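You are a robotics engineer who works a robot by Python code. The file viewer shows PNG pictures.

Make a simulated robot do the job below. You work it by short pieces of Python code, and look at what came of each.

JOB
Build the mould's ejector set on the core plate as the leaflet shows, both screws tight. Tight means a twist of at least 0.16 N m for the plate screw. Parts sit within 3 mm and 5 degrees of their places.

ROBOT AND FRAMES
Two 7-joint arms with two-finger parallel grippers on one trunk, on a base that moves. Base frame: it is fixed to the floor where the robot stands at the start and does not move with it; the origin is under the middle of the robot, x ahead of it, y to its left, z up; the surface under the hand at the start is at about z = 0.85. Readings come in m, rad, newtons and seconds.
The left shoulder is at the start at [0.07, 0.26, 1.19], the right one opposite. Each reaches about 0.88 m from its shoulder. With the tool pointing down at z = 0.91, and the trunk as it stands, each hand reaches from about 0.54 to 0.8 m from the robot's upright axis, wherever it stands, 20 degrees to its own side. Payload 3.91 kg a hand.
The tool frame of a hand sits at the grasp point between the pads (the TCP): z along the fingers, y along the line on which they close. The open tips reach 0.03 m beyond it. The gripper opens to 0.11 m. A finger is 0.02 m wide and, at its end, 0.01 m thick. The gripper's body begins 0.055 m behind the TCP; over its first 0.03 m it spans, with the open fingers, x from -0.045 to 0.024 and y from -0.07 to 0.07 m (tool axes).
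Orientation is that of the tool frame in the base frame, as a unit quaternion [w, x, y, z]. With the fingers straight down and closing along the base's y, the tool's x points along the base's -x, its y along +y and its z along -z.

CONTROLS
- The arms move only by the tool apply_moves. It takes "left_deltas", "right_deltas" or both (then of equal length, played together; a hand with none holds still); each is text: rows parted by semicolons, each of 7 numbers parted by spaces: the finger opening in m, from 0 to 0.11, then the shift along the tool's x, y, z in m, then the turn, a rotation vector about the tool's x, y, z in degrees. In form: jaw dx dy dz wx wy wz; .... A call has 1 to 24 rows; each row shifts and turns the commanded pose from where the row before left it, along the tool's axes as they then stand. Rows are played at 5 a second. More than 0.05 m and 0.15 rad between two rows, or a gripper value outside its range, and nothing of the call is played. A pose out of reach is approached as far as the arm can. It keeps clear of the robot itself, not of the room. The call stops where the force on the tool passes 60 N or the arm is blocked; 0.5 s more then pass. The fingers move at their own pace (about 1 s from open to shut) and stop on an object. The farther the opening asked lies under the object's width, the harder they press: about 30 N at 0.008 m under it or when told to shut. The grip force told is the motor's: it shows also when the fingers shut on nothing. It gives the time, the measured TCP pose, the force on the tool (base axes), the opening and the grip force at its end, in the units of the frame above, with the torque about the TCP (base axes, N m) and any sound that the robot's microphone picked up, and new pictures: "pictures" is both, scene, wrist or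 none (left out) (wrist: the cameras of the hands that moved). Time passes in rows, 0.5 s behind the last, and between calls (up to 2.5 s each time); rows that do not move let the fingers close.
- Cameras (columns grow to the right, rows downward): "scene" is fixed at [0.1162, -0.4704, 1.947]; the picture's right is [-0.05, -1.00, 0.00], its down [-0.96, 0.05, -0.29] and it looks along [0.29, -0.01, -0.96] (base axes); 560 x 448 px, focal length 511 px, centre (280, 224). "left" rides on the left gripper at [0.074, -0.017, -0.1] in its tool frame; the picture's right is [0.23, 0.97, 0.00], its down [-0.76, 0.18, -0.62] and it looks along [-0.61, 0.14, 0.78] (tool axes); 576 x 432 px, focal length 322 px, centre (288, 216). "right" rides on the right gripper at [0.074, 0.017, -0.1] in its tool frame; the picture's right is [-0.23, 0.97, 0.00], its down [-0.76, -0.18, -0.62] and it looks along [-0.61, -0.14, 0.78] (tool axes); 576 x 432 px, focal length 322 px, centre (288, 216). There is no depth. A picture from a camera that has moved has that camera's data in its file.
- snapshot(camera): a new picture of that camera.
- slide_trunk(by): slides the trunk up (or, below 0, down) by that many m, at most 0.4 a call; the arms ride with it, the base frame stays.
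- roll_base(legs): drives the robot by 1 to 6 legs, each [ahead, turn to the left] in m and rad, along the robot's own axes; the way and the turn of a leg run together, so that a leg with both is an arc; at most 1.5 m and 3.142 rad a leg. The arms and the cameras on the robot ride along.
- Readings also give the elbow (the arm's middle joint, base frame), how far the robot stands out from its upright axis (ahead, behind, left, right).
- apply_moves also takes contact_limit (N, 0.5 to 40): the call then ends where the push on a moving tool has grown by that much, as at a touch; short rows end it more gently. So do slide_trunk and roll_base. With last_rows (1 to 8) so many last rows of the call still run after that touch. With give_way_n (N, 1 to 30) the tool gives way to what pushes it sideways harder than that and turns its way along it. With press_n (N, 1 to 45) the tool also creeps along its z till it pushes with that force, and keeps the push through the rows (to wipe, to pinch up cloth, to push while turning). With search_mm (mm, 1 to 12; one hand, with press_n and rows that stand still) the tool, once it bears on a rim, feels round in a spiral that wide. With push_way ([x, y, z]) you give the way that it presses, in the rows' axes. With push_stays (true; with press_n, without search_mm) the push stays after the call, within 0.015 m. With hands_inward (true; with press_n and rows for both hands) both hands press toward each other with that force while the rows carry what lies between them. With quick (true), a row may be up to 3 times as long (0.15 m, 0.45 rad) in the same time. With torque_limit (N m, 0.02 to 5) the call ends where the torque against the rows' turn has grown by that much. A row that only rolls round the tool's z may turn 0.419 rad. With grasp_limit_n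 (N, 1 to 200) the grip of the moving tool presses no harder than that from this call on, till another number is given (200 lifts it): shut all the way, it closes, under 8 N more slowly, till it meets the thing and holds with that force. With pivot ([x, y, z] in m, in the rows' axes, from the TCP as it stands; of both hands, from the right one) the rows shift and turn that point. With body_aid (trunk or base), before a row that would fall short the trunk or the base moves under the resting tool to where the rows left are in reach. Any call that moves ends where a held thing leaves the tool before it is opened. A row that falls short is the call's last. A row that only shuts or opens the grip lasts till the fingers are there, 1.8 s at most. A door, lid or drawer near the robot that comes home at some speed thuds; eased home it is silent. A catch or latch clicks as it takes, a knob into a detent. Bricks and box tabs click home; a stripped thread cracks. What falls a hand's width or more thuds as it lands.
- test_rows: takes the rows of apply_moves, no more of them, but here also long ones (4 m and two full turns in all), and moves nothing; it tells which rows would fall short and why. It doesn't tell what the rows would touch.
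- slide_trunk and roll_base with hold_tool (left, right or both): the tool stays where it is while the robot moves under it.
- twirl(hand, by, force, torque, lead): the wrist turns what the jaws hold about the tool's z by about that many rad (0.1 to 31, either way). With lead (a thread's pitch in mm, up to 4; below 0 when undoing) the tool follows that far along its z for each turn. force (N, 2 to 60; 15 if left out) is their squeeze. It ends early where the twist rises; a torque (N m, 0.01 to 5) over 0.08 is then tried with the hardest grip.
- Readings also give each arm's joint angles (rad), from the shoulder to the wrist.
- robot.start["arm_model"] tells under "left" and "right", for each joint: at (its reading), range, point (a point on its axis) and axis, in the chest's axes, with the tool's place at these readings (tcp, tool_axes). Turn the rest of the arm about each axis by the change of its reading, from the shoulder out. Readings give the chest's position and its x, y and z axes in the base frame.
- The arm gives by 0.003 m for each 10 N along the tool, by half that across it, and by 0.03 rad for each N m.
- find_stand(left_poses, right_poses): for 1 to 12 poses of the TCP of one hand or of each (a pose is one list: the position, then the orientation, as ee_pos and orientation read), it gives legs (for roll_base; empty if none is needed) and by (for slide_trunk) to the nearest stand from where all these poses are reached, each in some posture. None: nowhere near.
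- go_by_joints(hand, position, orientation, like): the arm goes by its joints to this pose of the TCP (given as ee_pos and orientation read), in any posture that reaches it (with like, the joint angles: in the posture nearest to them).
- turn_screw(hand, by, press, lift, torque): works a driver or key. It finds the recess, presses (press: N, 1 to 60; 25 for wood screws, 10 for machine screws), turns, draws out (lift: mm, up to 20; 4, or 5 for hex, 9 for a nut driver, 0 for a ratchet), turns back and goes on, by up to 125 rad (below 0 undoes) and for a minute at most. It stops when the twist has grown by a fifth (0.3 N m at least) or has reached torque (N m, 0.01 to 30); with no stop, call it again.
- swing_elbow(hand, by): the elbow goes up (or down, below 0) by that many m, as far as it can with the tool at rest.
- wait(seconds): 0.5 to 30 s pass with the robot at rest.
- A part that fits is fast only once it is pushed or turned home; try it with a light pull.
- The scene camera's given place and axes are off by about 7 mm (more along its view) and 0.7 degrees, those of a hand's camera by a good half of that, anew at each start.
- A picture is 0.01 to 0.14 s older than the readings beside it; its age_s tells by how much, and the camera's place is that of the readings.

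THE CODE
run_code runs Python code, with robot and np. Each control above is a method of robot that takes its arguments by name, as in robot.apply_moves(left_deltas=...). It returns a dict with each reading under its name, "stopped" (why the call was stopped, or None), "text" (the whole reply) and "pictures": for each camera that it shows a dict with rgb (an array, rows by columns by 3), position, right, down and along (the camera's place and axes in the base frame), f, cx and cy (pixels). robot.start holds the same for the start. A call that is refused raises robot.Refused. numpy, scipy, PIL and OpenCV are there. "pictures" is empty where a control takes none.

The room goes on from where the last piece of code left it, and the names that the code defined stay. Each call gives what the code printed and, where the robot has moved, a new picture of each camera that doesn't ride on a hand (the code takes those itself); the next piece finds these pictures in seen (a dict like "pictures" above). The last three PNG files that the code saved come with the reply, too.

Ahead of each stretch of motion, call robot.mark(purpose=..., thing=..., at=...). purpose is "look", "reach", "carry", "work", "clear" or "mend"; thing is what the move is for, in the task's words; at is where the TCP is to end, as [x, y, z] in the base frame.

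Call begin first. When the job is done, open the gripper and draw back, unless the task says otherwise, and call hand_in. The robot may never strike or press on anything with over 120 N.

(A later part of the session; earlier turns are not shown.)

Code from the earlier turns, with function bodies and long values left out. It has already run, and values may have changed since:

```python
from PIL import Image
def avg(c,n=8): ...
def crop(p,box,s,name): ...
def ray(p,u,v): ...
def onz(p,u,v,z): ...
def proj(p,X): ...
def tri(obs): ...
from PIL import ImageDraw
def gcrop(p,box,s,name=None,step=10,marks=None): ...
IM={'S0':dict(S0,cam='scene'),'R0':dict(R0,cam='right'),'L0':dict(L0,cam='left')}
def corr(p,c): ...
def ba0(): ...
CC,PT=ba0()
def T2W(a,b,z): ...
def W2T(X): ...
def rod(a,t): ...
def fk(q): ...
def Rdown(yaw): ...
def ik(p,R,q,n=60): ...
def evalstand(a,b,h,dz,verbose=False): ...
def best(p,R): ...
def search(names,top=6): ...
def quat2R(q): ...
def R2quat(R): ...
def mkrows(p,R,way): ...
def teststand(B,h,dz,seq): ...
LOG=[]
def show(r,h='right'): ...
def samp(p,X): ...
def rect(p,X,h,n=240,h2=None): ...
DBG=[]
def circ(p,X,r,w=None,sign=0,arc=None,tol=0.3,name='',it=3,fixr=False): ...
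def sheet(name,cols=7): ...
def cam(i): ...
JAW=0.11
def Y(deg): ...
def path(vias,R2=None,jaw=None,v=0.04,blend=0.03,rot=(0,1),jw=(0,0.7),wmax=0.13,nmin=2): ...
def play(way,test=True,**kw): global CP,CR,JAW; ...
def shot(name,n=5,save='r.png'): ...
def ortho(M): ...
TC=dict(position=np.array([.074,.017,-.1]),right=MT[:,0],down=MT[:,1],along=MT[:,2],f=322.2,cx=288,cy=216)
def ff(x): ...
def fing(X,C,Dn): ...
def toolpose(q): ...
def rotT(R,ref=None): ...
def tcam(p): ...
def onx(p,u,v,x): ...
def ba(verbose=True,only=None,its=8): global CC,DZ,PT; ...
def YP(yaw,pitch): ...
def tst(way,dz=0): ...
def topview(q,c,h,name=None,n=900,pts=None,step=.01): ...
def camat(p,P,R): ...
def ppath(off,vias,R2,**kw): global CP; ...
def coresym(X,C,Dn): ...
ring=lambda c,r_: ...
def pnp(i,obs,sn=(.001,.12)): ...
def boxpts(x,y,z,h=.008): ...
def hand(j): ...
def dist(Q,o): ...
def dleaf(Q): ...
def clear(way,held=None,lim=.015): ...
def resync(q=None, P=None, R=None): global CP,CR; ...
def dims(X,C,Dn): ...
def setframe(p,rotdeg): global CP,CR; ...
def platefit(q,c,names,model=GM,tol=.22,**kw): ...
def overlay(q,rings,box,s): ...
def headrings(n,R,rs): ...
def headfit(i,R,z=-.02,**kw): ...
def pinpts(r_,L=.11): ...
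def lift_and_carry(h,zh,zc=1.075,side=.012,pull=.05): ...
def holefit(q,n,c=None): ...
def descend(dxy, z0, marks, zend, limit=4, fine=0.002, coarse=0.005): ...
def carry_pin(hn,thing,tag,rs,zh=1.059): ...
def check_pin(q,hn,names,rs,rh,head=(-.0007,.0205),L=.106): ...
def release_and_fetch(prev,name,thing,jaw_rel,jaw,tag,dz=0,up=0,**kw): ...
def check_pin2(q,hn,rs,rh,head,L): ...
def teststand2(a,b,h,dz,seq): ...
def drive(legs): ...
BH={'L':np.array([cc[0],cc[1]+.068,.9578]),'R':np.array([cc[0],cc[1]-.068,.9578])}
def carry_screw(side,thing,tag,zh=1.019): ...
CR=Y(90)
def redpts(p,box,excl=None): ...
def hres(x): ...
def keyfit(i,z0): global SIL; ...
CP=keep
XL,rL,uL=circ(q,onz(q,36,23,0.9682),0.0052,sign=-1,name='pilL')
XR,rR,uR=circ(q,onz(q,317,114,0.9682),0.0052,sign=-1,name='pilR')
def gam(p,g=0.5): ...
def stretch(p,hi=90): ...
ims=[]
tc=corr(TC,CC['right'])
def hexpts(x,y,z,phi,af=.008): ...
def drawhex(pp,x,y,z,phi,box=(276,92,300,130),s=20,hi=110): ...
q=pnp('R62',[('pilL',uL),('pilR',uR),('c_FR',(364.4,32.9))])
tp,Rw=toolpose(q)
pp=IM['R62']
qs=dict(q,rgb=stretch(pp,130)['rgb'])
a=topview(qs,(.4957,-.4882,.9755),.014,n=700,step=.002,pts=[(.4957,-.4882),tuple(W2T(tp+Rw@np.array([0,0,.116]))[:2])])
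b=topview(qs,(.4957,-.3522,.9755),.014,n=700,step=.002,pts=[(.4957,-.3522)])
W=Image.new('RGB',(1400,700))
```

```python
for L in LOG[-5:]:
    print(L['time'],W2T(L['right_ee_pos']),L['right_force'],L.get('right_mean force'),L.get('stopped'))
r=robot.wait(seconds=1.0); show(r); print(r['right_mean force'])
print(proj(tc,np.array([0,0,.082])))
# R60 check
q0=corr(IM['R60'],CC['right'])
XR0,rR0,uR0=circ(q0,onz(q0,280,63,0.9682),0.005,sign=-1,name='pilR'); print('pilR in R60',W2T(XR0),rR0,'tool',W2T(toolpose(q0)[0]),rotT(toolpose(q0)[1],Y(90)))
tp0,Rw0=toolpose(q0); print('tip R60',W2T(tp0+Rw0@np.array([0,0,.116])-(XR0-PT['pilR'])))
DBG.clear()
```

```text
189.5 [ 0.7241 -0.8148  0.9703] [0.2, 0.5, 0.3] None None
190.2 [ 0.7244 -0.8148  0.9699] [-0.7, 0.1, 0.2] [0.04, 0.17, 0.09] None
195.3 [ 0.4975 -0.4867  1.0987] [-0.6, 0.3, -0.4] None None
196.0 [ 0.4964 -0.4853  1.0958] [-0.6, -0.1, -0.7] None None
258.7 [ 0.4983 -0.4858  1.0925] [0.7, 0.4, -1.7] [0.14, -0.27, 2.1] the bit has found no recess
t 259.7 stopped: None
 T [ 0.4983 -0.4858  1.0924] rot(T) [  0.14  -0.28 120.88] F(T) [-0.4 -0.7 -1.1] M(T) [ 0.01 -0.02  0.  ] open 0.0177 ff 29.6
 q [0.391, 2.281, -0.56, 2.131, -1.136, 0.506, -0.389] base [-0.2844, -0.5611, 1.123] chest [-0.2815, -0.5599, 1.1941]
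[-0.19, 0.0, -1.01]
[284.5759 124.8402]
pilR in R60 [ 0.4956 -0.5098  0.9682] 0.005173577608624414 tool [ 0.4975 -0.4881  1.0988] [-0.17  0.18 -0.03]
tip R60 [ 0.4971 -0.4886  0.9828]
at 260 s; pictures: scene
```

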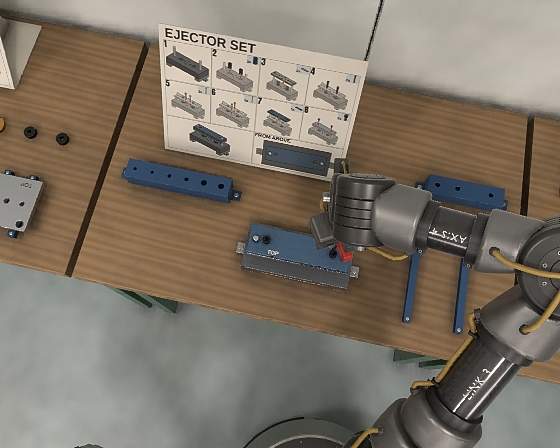

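```python
tiles=[]
for n in ['R50','R51','R52','R53','R54','R55','R56','R60','R62']:
    pp=IM[n]; qq=corr(pp,CC['right']) if n!='R62' else q
    print(n,pp['rd']['time'],np.round(W2T(pp['rd']['right_ee_pos']),3),pp['rd']['right_opening'],[np.round(proj(qq,T2W(.4957,b_,.9755))) for b_ in (-.3522,-.4882)])
    for nm,b_ in (('L',-.3522),('R',-.4882)):
        u=proj(qq,T2W(.4957,b_,.9755))
        if 5<u[0]<571 and 5<u[1]<300:
            im=topview(dict(qq,rgb=stretch(pp,130)['rgb']),(.4957,b_,.9755),.012,n=360,step=.005); ImageDraw.Draw(im).text((150,340),n+nm,fill='red'); tiles.append(im)
W=Image.new('RGB',(360*5,360*(-(-len(tiles)//5))))
for i,t in enumerate(tiles): W.paste(t,(360*(i%5),360*(i//5)))
W.save('a.png')
```

```text
R50 168.6 [ 0.498 -0.352  1.02 ] 0.0156 [array([288., 157.]), array([ 156., -351.])]
R51 171.4 [ 0.496 -0.351  0.999] 0.0155 [array([281., 182.]), array([  98., -443.])]
R52 172.0 [ 0.495 -0.351  0.998] 0.0254 [array([281., 178.]), array([  96., -454.])]
R53 176.7 [ 0.724 -0.739  0.927] 0.0156 [array([628., 524.]), array([716., 489.])]
R54 181.0 [ 0.495 -0.487  1.017] 0.0156 [array([328., 317.]), array([284., 159.])]
R55 184.0 [ 0.495 -0.489  0.998] 0.0155 [array([330., 344.]), array([283., 184.])]
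R56 184.6 [ 0.495 -0.486  0.998] 0.0244 [array([329., 344.]), array([281., 183.])]
R60 195.3 [ 0.497 -0.487  1.099] 0.0177 [array([320., 242.]), array([287., 100.])]
R62 258.7 [ 0.498 -0.486  1.092] 0.0177 [array([70., 39.]), array([288., 108.])]
at 260 s; pictures: a.png
```

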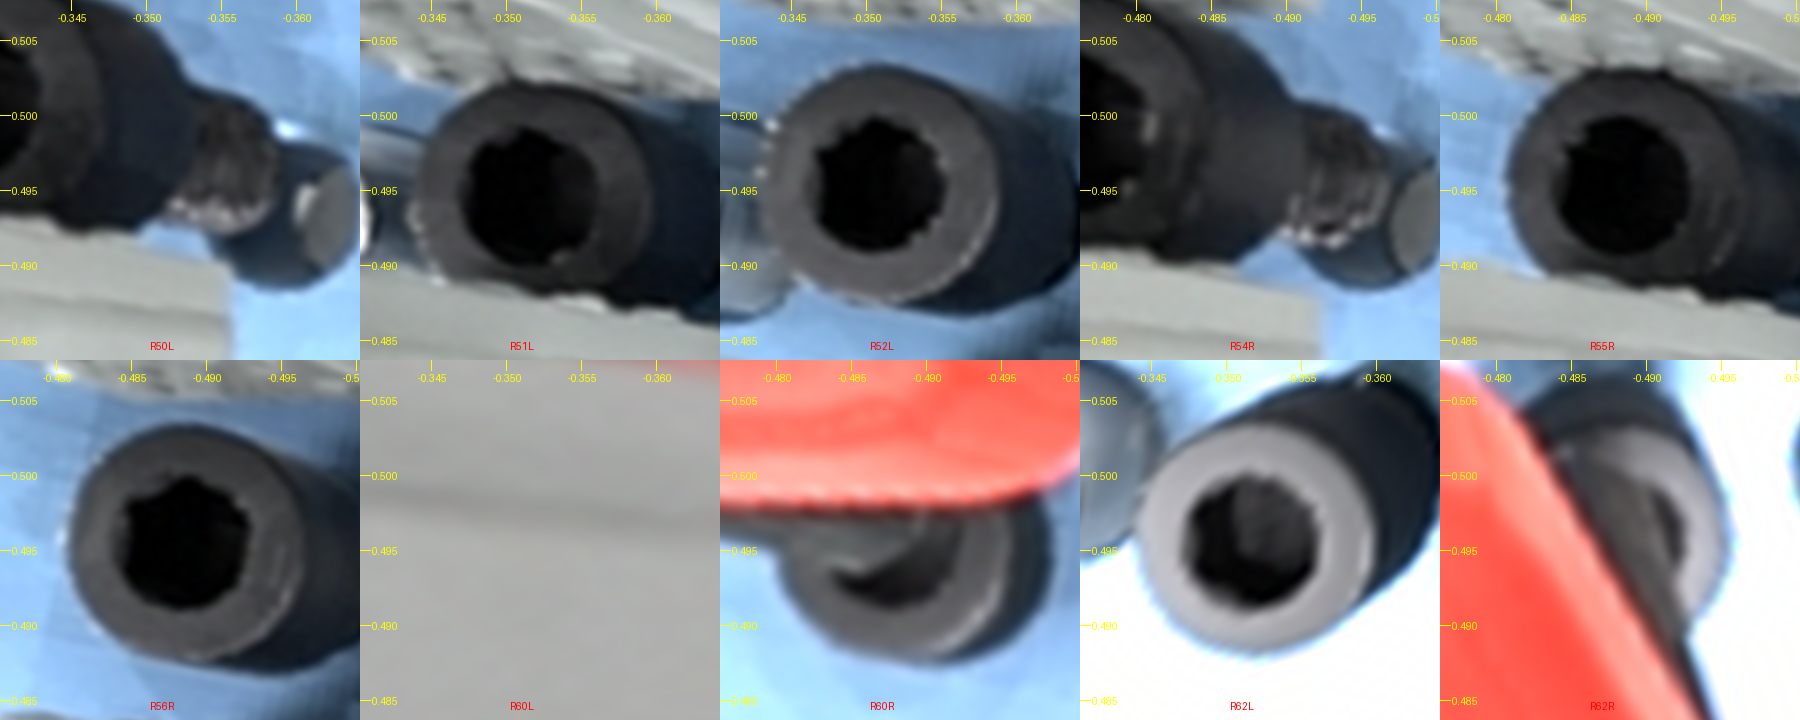

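```python
print('cmd R60',W2T(IM['R60']['CP']),'cmd before',W2T(CP),'shift',W2T(CP-IM['R60']['CP']),rotT(CR,IM['R60']['CR']),rotT(CR,Y(90)))
print(robot.start['arm_model']['right'])
a=topview(dict(q,rgb=(255*((IM['R62']['rgb']-10.)/80).clip(0,1)).astype(np.uint8)),(.4957,-.4882,.9755),.009,n=700,step=.002,pts=[(.4957,-.4882)])
b=topview(dict(q0,rgb=(255*((IM['R60']['rgb']-5.)/70).clip(0,1)).astype(np.uint8)),(.4957,-.4882,.9755),.009,n=700,step=.002,pts=[(.4957,-.4882)])
W=Image.new('RGB',(1400,700)); W.paste(b,(0,0)); W.paste(a,(700,0)); W.save('a.png')
```

```text
cmd R60 [ 0.4957 -0.4882  1.099 ] cmd before [ 0.4944 -0.4873  1.096 ] shift [-0.0013  0.0009 -0.003 ] [0. 0. 0.] [ 0.  0. -0.]
{'at': [0.0665, 2.29755, 0.25534, 2.21814, -1.29608, 0.74927, 2.39965], 'range': [[-1.15192, 2.96706], [-0.40143, 2.56563], [-2.56563, 2.56563], [0.03491, 2.51327], [-1.46608, 1.46608], [-2.00713, 2.00713], [-3.00197, 3.00197]], 'point': [[0.0699, -0.1875, 0.0001], [0.0699, -0.2598, 0.0001], [0.0648, -0.3447, 0.0754], [0.0827, -0.5374, 0.2589], [0.282, -0.4171, 0.234], [0.3209, -0.4528, 0.1773], [0.321, -0.4528, 0.1223]], 'axis': [[0.0, -1.0, 0.0003], [-0.9978, 0.0, -0.0665], [-0.0442, -0.7471, 0.6632], [-0.3001, 0.6431, 0.7045], [0.5394, -0.4948, 0.6814], [0.6759, 0.737, 0.0001], [0.0003, -0.0002, -1.0]], 'slides': [False, False, False, False, False, False, False], 'tcp': [0.321, -0.4528, -0.0127], 'tool_axes': [[-1.0, 0.0003, -0.0003], [0.0003, 1.0, -0.0002], [0.0003, -0.0002, -1.0]]}
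at 260 s; pictures: a.png
```

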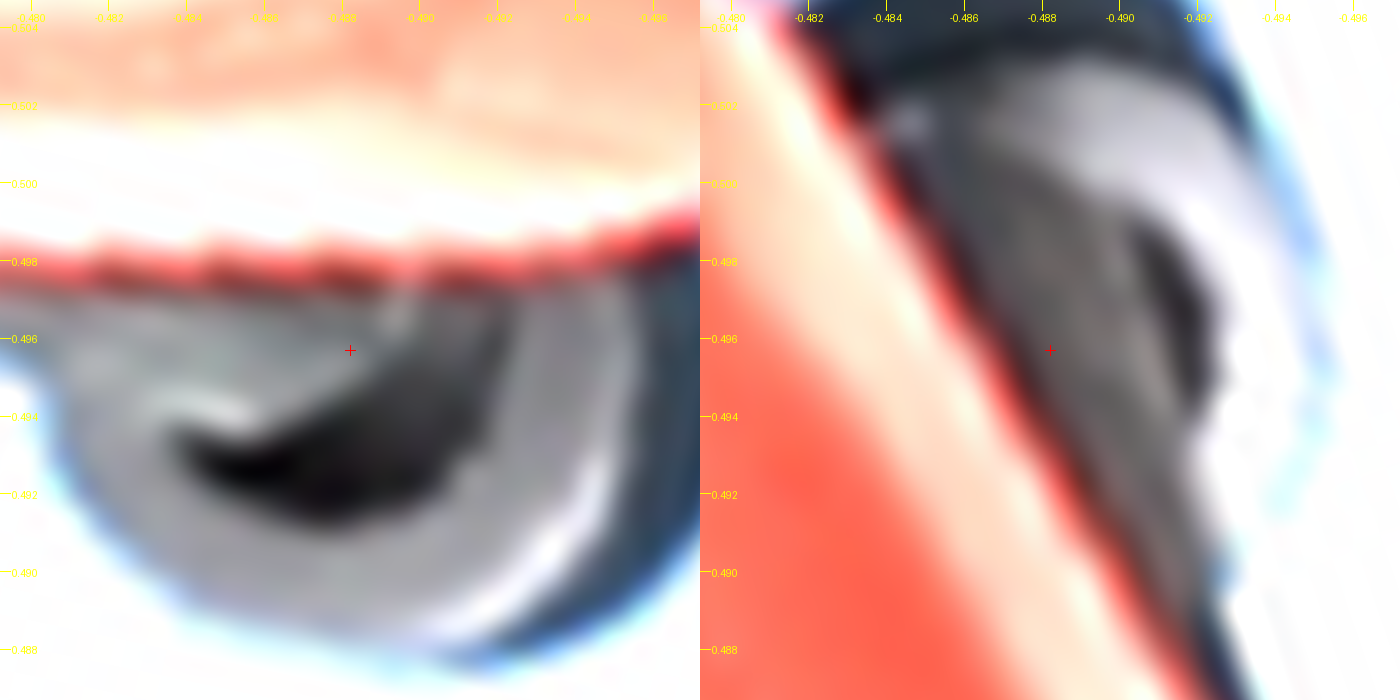

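```python
CP,CR=tp.copy(),Rw.copy()
robot.mark(purpose='mend',thing='hex key, back over the socket of the right plate screw',at=[float(x) for x in T2W(.4957,-.4881,1.0935)])
way=path([(.4957,-.4881,1.0935)],R2=Y(203),v=.002,nmin=3)
r=play(way)
q=shot('R63',n=8)
def fixcam(name,extra=()):
    q=corr(IM[name],CC['right']); obs=[]
    for k in ('pilL','pilR'):
        u=proj(q,PT[k])
        if 8<u[0]<568 and 8<u[1]<230 and not (222<u[0]<345 and u[1]>135) and not (215<u[0]<298 and u[1]>75):
            X=PT[k]
            X,r_,u=circ(q,X,0.0051,sign=-1,tol=.5,name=k); X,r_,u=circ(q,X,0.0051,sign=-1,name=k); obs.append((k,u)); print(k,np.round(W2T(X-PT[k])*1e3,1),round(r_*2e3,1))
    return pnp(name,obs+list(extra)) if obs else q
q=fixcam('R63'); tp,Rw=toolpose(q); print('TCP true',W2T(tp),rotT(Rw),'tip',W2T(tp+Rw@np.array([0,0,.116])))
DBG.clear()
drawhex(IM['R63'],0,0,.116,30,box=(272,86,304,126),s=20).save('a.png')
```

```text
rows 3 cmd [ 0.4957 -0.4881  1.0935]
t 260.8 stopped: None
 T [ 0.4952 -0.4887  1.0946] rot(T) [  0.11  -0.08 112.92] F(T) [ 0.2  0.1 -1.5] M(T) [ 0.01  0.   -0.04] open 0.0177 ff 30.2
 q [0.405, 2.283, -0.56, 2.145, -1.147, 0.504, -0.246] base [-0.2844, -0.5611, 1.123] chest [-0.2816, -0.5602, 1.1941]
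 | right joints allow a turn about the tool's z of: [3.142, -2.793]
R63 tcp from cam [ 0.4954 -0.4898  1.0929]
pilL [-0.2 -0.8  0. ] 10.0
pilR [-0.3 -0.7  0. ] 10.1
pnp res 0.07 d [-0.5 -0.2 -0.3]
TCP true [ 0.4957 -0.4892  1.093 ] [ 0.18  0.06 -0.03] tip [ 0.4955 -0.4888  0.977 ]
at 261 s; pictures: scene, r.png, a.png
```

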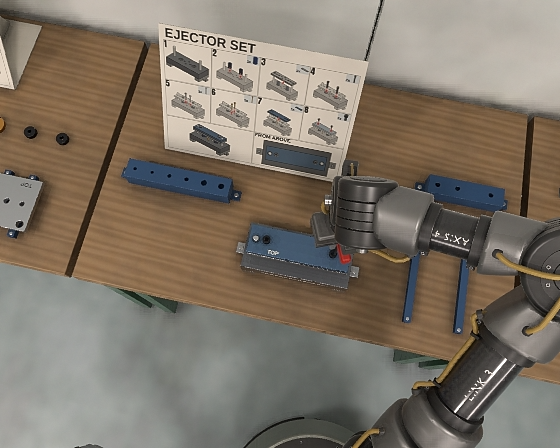

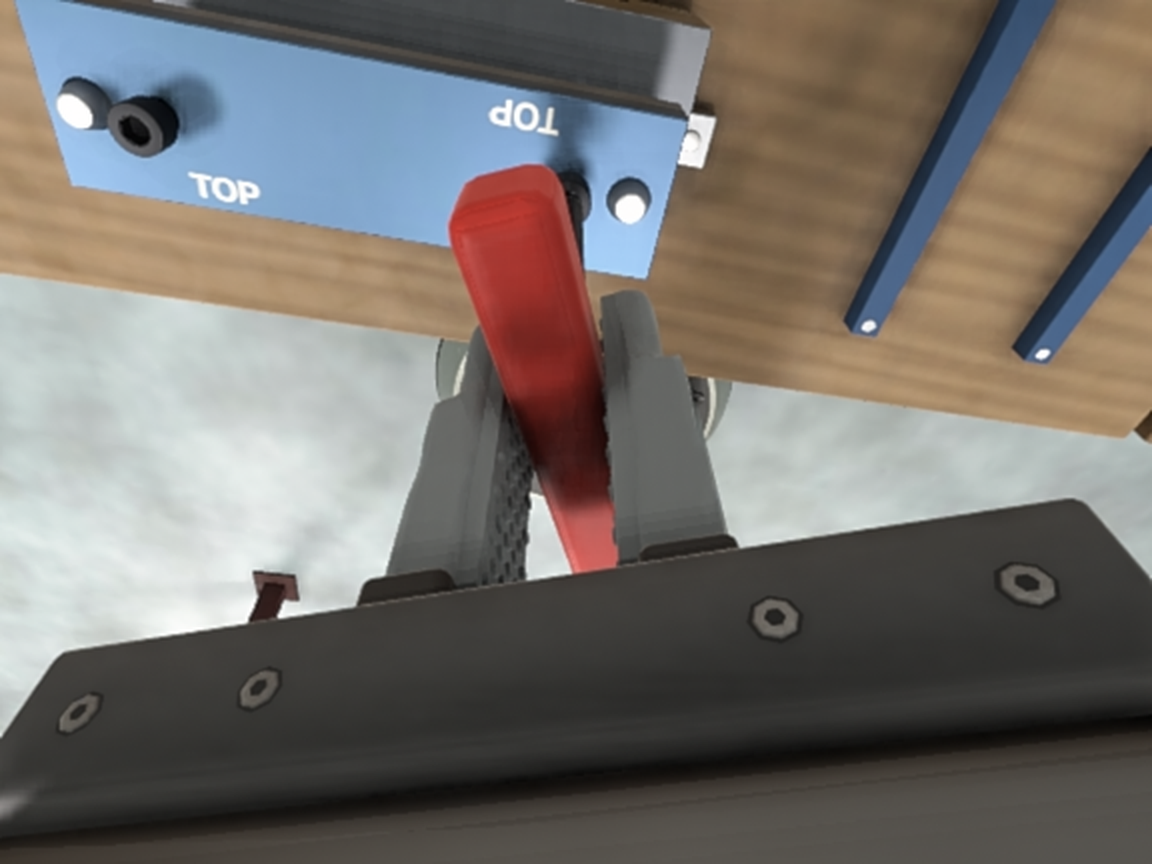

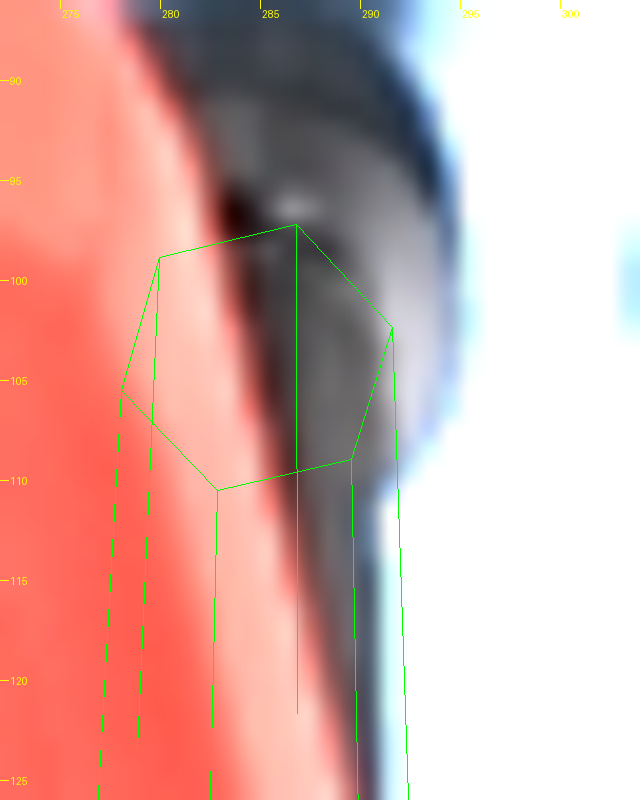

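```python
robot.mark(purpose='work',thing='hex key into the socket of the right plate screw',at=[float(x) for x in T2W(.4957,-.4881,1.086)])
c0=W2T(CP)
way=[(T2W(c0[0]+.0006,c0[1]+.0007,c0[2]-dz),CR,JAW) for dz in np.arange(1,9)*.00125]
r=play(way,contact_limit=4)
q=shot('R64',n=8)
q=fixcam('R64'); tp,Rw=toolpose(q); print('TCP true',W2T(tp),rotT(Rw),'tip',W2T(tp+Rw@np.array([0,0,.116])))
DBG.clear()
drawhex(IM['R64'],0,0,.116,30,box=(272,86,304,126),s=20).save('a.png')
```

```text
(commanded pose taken from the reading)
rows 8 cmd [ 0.4961 -0.4881  1.0911]
t 262.4 stopped: stopped in row 5 (right hand): the force on the tool changed by as much as was asked; the commanded pose now lies on the row's line, as far along as the tool got
 T [ 0.4961 -0.4881  1.0911] rot(T) [  0.     0.   112.92] F(T) [ 0.7 -0.   1. ] M(T) [-0.01  0.03  0.03] open 0.0177 ff 30.1
 q [0.4, 2.278, -0.562, 2.142, -1.147, 0.501, -0.246] base [-0.2844, -0.5611, 1.123] chest [-0.2818, -0.5598, 1.1941]
 | right joints allow a turn about the tool's z of: [3.142, -2.793]
 | stopped in row 5 (right hand): the force on the tool changed by as much as was asked; the commanded pose now lies on the row's line, as far along as the tool got
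R64 tcp from cam [ 0.495  -0.489   1.0916]
pilL [-2. -1.  0.] 10.1
pilR [-2.  -1.5  0. ] 10.1
pnp res 0.1 d [-0.8 -1.6 -0.5]
TCP true [ 0.4963 -0.4881  1.0911] [0.03 0.1  0.11] tip [ 0.4961 -0.488   0.9751]
at 262 s; pictures: scene, r.png, a.png
```

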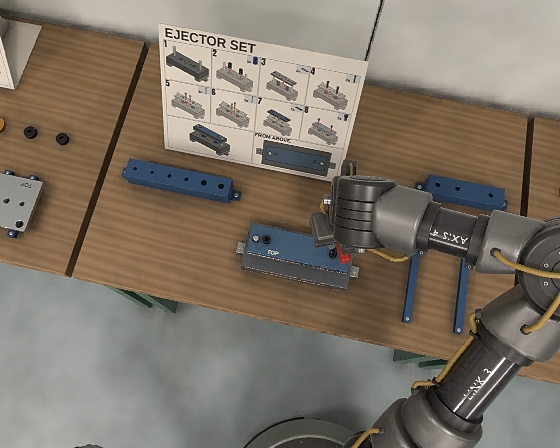

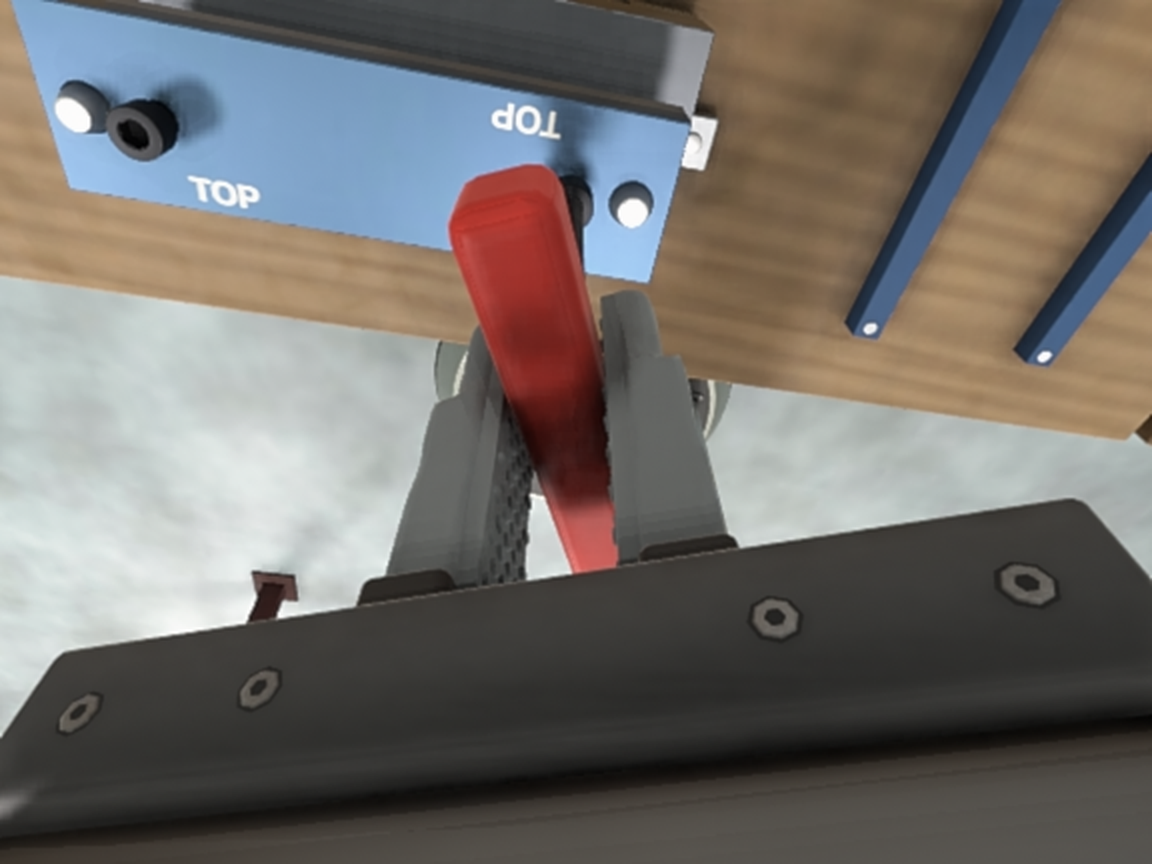

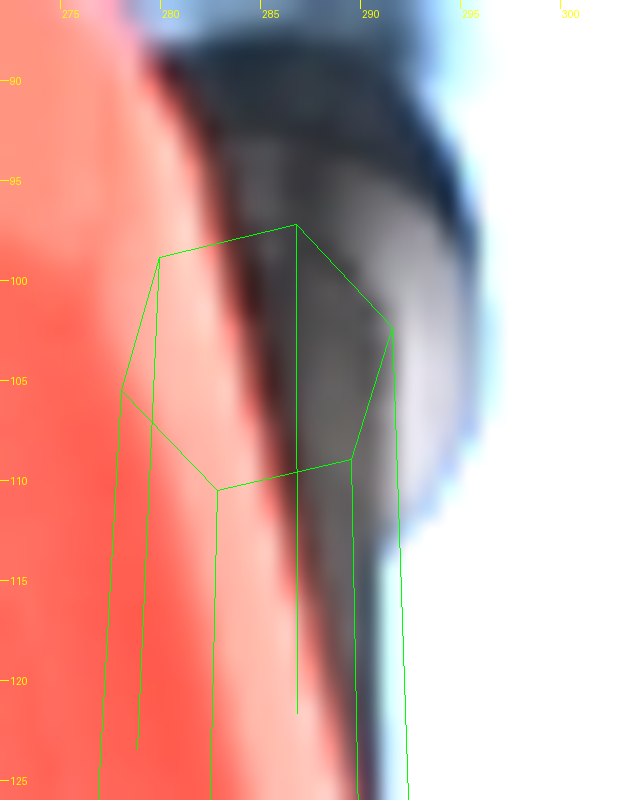

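```python
def roll(degs,dz=0.,**kw):
    global CP,CR
    rows='; '.join('%.4f 0 0 %.6f 0 0 %.3f'%(JAW,dz,d) for d in degs)
    r=robot.apply_moves(right_deltas=rows,**kw); CP=np.array(r['right_ee_pos']); CR=quat2R(r['right_orientation']); show(r); return r
def look(name,save=True):
    global q,tp,Rw
    q=shot(name,n=8,save='r.png' if save else None); q=fixcam(name); tp,Rw=toolpose(q); DBG.clear()
    print('TCP true',W2T(tp),'tilt',np.round(np.degrees(W2T(Rw[:,2])[:2]),2),'tip',W2T(tp+Rw@np.array([0,0,.116])))
    if save: drawhex(IM[name],0,0,.116,30,box=(272,86,304,126),s=20).save('a.png')
robot.mark(purpose='work',thing='right plate screw, with the hex key',at=[float(x) for x in T2W(.4957,-.4881,1.086)])
r=roll([4]*17,press_n=5,torque_limit=.25)
look('R65')
```

```text
t 266.2 stopped: None
 T [ 0.4939 -0.4881  1.0906] rot(T) [-0.14 -0.19 44.8 ] F(T) [ 0.5 -1.4  3.7] M(T) [-0.06  0.02 -0.02] open 0.0177 ff 29.8
 q [0.431, 2.238, -0.532, 2.142, -1.22, 0.489, 0.941] base [-0.2844, -0.5611, 1.123] chest [-0.2819, -0.5595, 1.1941]
 | right joints allow a turn about the tool's z of: [1.92, -3.84]
R65 tcp from cam [ 0.4963 -0.4879  1.0902]
pilR [ 0.3 -0.2  0. ] 10.1
pnp res 0.02 d [0.1 0.2 0.1]
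TCP true [ 0.4957 -0.4879  1.0903] tilt [ 0.07 -0.11] tip [ 0.4959 -0.4881  0.9743]
at 266 s; pictures: scene, r.png, a.png
```

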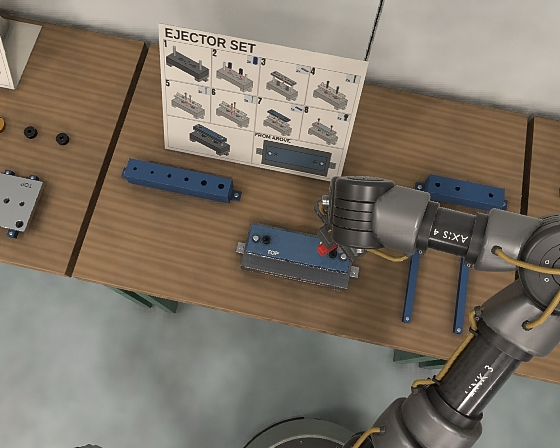

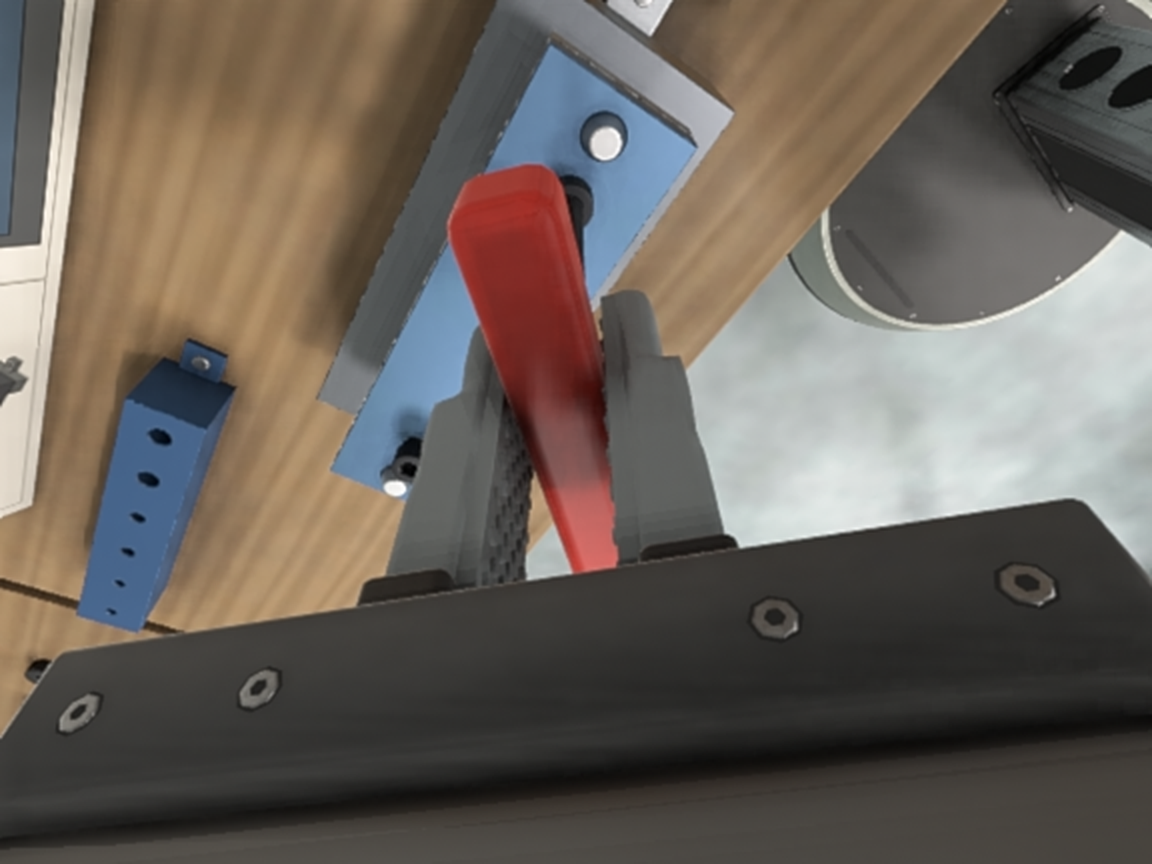

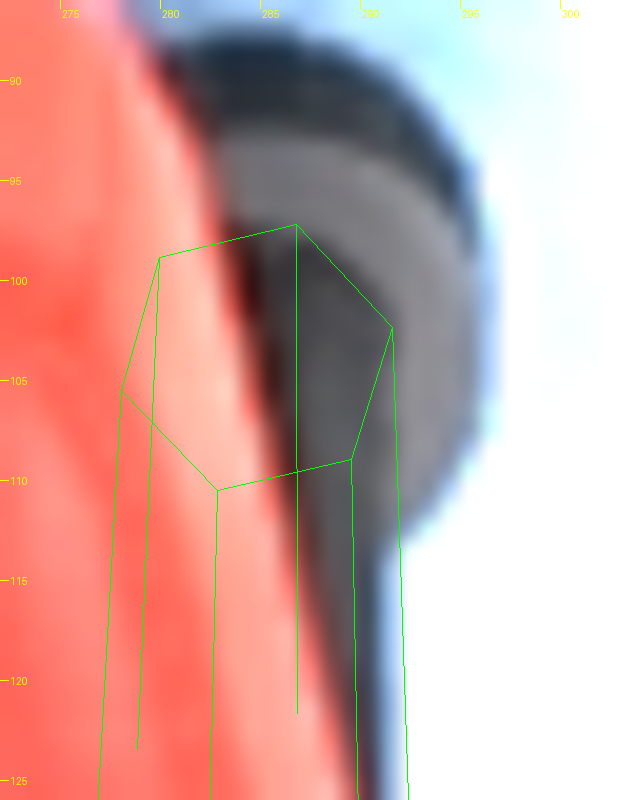

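```python
r=roll([6]*17,press_n=2.5,torque_limit=.25)
look('R66')
```

```text
t 270.1 stopped: None
 T [ 0.4963 -0.4857  1.0893] rot(T) [ -0.33  -0.04 -57.04] F(T) [-0.9  0.1  1.5] M(T) [-0.07  0.01  0.02] open 0.0177 ff 29.8
 q [0.475, 2.176, -0.501, 2.133, -1.318, 0.475, 2.712] base [-0.2844, -0.5611, 1.125] chest [-0.2817, -0.5602, 1.1941]
 | right joints allow a turn about the tool's z of: [0.175, -5.76]
R66 tcp from cam [ 0.4966 -0.486   1.0873]
pilL [1.1 1.  0. ] 10.5
pnp res 0.07 d [-0.1 -0.9 -0.1]
TCP true [ 0.496  -0.4864  1.0868] tilt [-0.11 -0.31] tip [ 0.4958 -0.4871  0.9708]
at 270 s; pictures: scene, r.png, a.png
```

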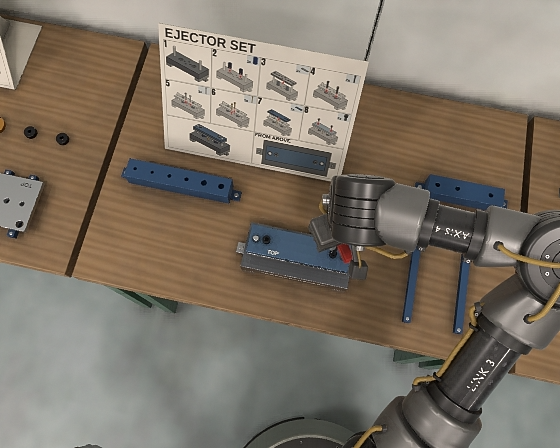

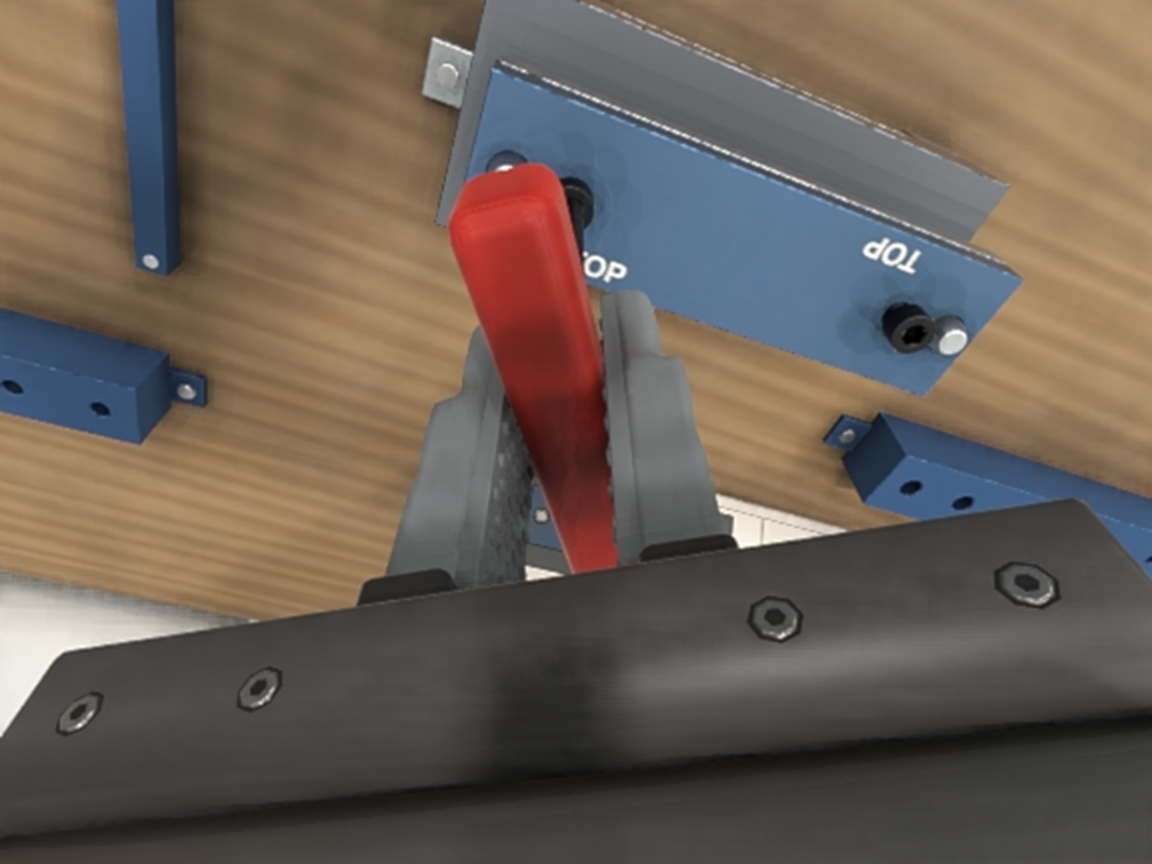

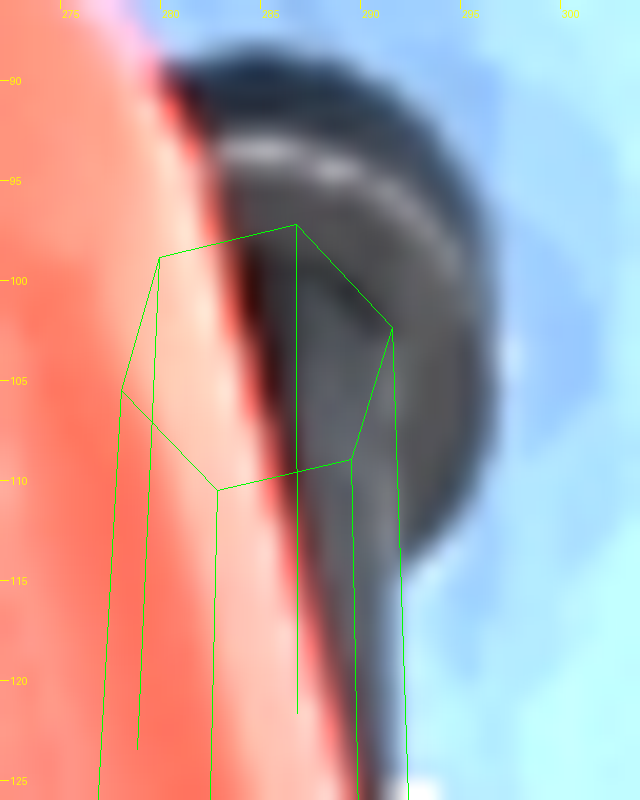

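```python
def crops(name,pts,h=9,s=16,out='b.png'):
    qq=corr(IM[name],CC['right']); T_=[]
    for k in pts:
        u=proj(qq,PT[k] if isinstance(k,str) else k); x,y=int(round(u[0])),int(round(u[1]))
        if -h<x<576+h and -h<y<432: T_.append(gcrop(IM[name],(x-h,y-h,x+h,y+h),s,step=5,marks=[u])); print(k,np.round(u,2))
    W=Image.new('RGB',(2*h*s*len(T_),2*h*s))
    for i,t in enumerate(T_): W.paste(t,(2*h*s*i,0))
    W.save(out)
crops('R66',['c_NL','c_FR','pilL','pilR'],h=10,s=20)
crops('R65',['c_NR','c_FL','pilL','pilR'],h=10,s=20,out='c.png')
```

```text
c_NL [505.74  91.97]
c_FR [215.71 110.23]
pilL [476.3  169.76]
pilR [251.75  88.85]
c_NR [367.65  57.31]
c_FL [158.49 200.27]
pilL [197.53 244.76]
pilR [303.15  72.51]
at 270 s; pictures: b.png, c.png
```

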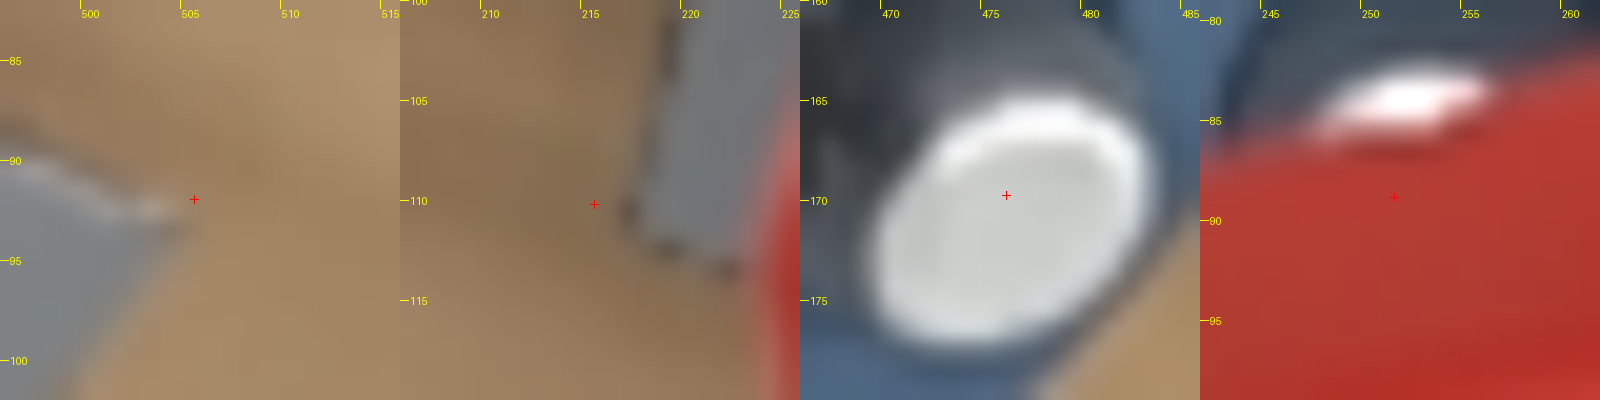

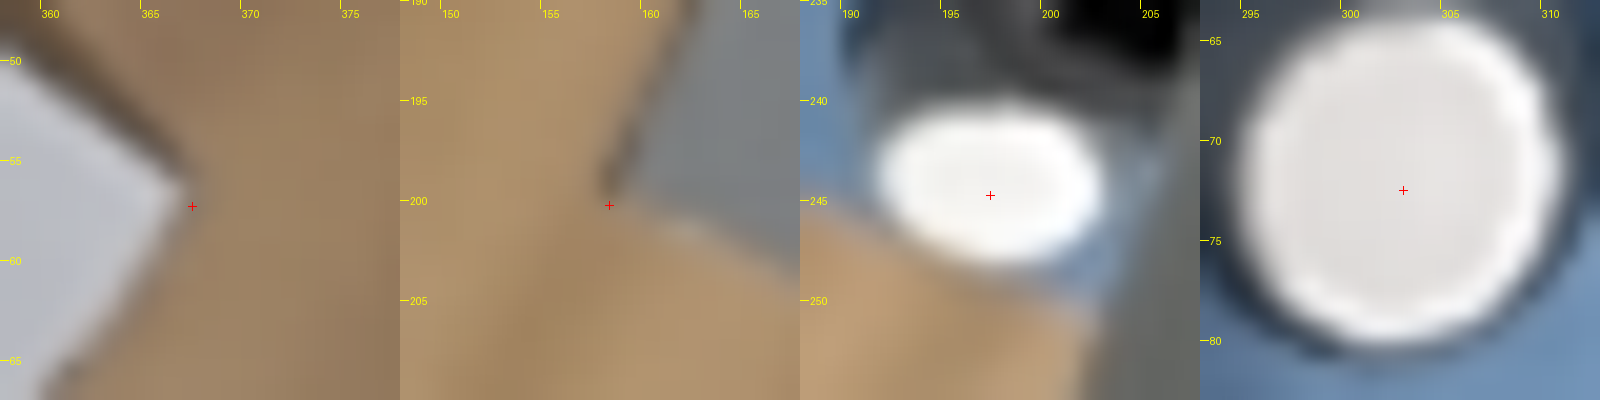

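```python
def rep(q):
    tp,Rw=toolpose(q); print('TCP true',W2T(tp),'tilt',np.round(np.degrees(W2T(Rw[:,2])[:2]),2),'tip',W2T(tp+Rw@np.array([0,0,.116]))); return tp,Rw
q65=pnp('R65',[('c_NR',(367.5,56.3)),('c_FL',(158.5,199.8)),('pilL',(197.5,244.2)),('pilR',(302.9,72.1))],sn=(.002,.2)); rep(q65)
q66=pnp('R66',[('c_NL',(505.6,92.8)),('c_FR',(217.5,111.8)),('pilL',(476.3,171.0)),('pilR',(253.4,90.2))],sn=(.002,.2)); rep(q66)
q64=pnp('R64',[(k,circ(corr(IM['R64'],CC['right']),PT[k]+T2W(-.002,-.001,0),.0051,sign=-1)[2]) for k in ('pilL','pilR')],sn=(.002,.2)); rep(q64); DBG.clear()
W=Image.new('RGB',(1920,720))
for i,(qq,n) in enumerate([(q64,'R64'),(q65,'R65'),(q66,'R66')]):
    qs=dict(qq,rgb=stretch(IM[n],130)['rgb'])
    W.paste(overlay(qs,[(T2W(.4957,-.4882,.9755),.0077,'lime'),(T2W(.4957,-.4882,.9655),.008,'red')],(272,84,304,120),20),(640*i,0))
W.save('a.png')
```

```text
pnp res 0.24 d [ 0.2 -0.1 -0.1]
TCP true [ 0.4958 -0.4881  1.0903] tilt [ 0.01 -0.02] tip [ 0.4958 -0.4881  0.9743]
pnp res 0.44 d [-0.6 -0.1 -1.6]
TCP true [ 0.4958 -0.4872  1.0885] tilt [-0.13 -0.35] tip [ 0.4955 -0.4879  0.9725]
pnp res 0.04 d [-0.9 -1.7 -0.5]
TCP true [ 0.4964 -0.488   1.0911] tilt [-0.12  0.02] tip [ 0.4961 -0.488   0.9751]
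at 270 s; pictures: a.png
```

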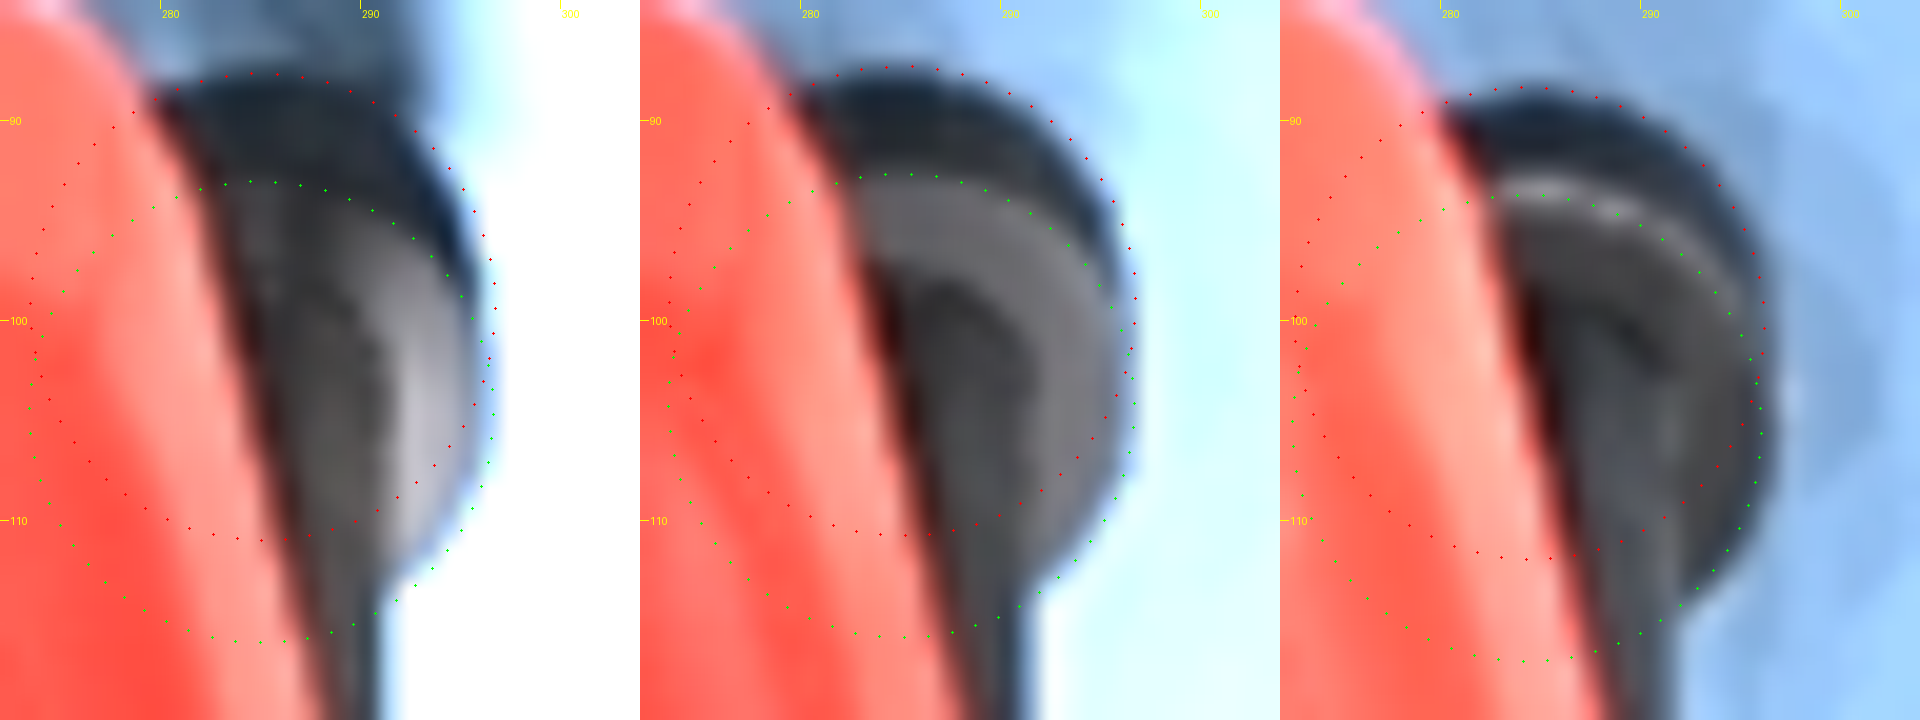

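```python
def windback(lift,deg,dT=(0,0)):
    global CP,CR
    d=CR.T@T2W(dT[0],dT[1],0)
    rows=['%.4f 0 0 %.6f 0 0 -3'%(JAW,-lift*.5),'%.4f %.6f %.6f %.6f 0 0 0'%(JAW,d[0],d[1],-lift*.5)]
    rest=deg-3; prof=np.r_[.4,np.ones(max(1,int(np.ceil(rest/23.5-.9)))),.5]; prof=prof/prof.sum()*rest
    rows+=['%.4f 0 0 0 0 0 %.3f'%(JAW,-x) for x in prof]
    rows='; '.join(rows); t=robot.test_rows(right_deltas=rows)['text']; assert 'every row' in t,t
    r=robot.apply_moves(right_deltas=rows); CP=np.array(r['right_ee_pos']); CR=quat2R(r['right_orientation']); show(r); return r
robot.mark(purpose='work',thing='right plate screw, with the hex key',at=[float(x) for x in T2W(.4957,-.4881,1.0935)])
r=windback(.0055,305,dT=(0,-.0004))
look('R67')
```

```text
t 274.0 stopped: None
 T [ 0.4965 -0.4881  1.0933] rot(T) [   0.11   -0.08 -112.08] F(T) [-0.1 -0.  -1.2] M(T) [-0.   -0.03  0.02] open 0.0177 ff 29.8
 q [0.316, 2.367, -0.616, 2.149, -0.984, 0.52, -2.585] base [-0.2844, -0.5611, 1.123] chest [-0.2813, -0.5598, 1.1944]
 | right joints allow a turn about the tool's z of: [5.585, -0.349]
R67 tcp from cam [ 0.4976 -0.4885  1.0924]
TCP true [ 0.4978 -0.4883  1.0924] tilt [0.16 0.11] tip [ 0.4981 -0.488   0.9764]
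at 274 s; pictures: scene, r.png, a.png
```

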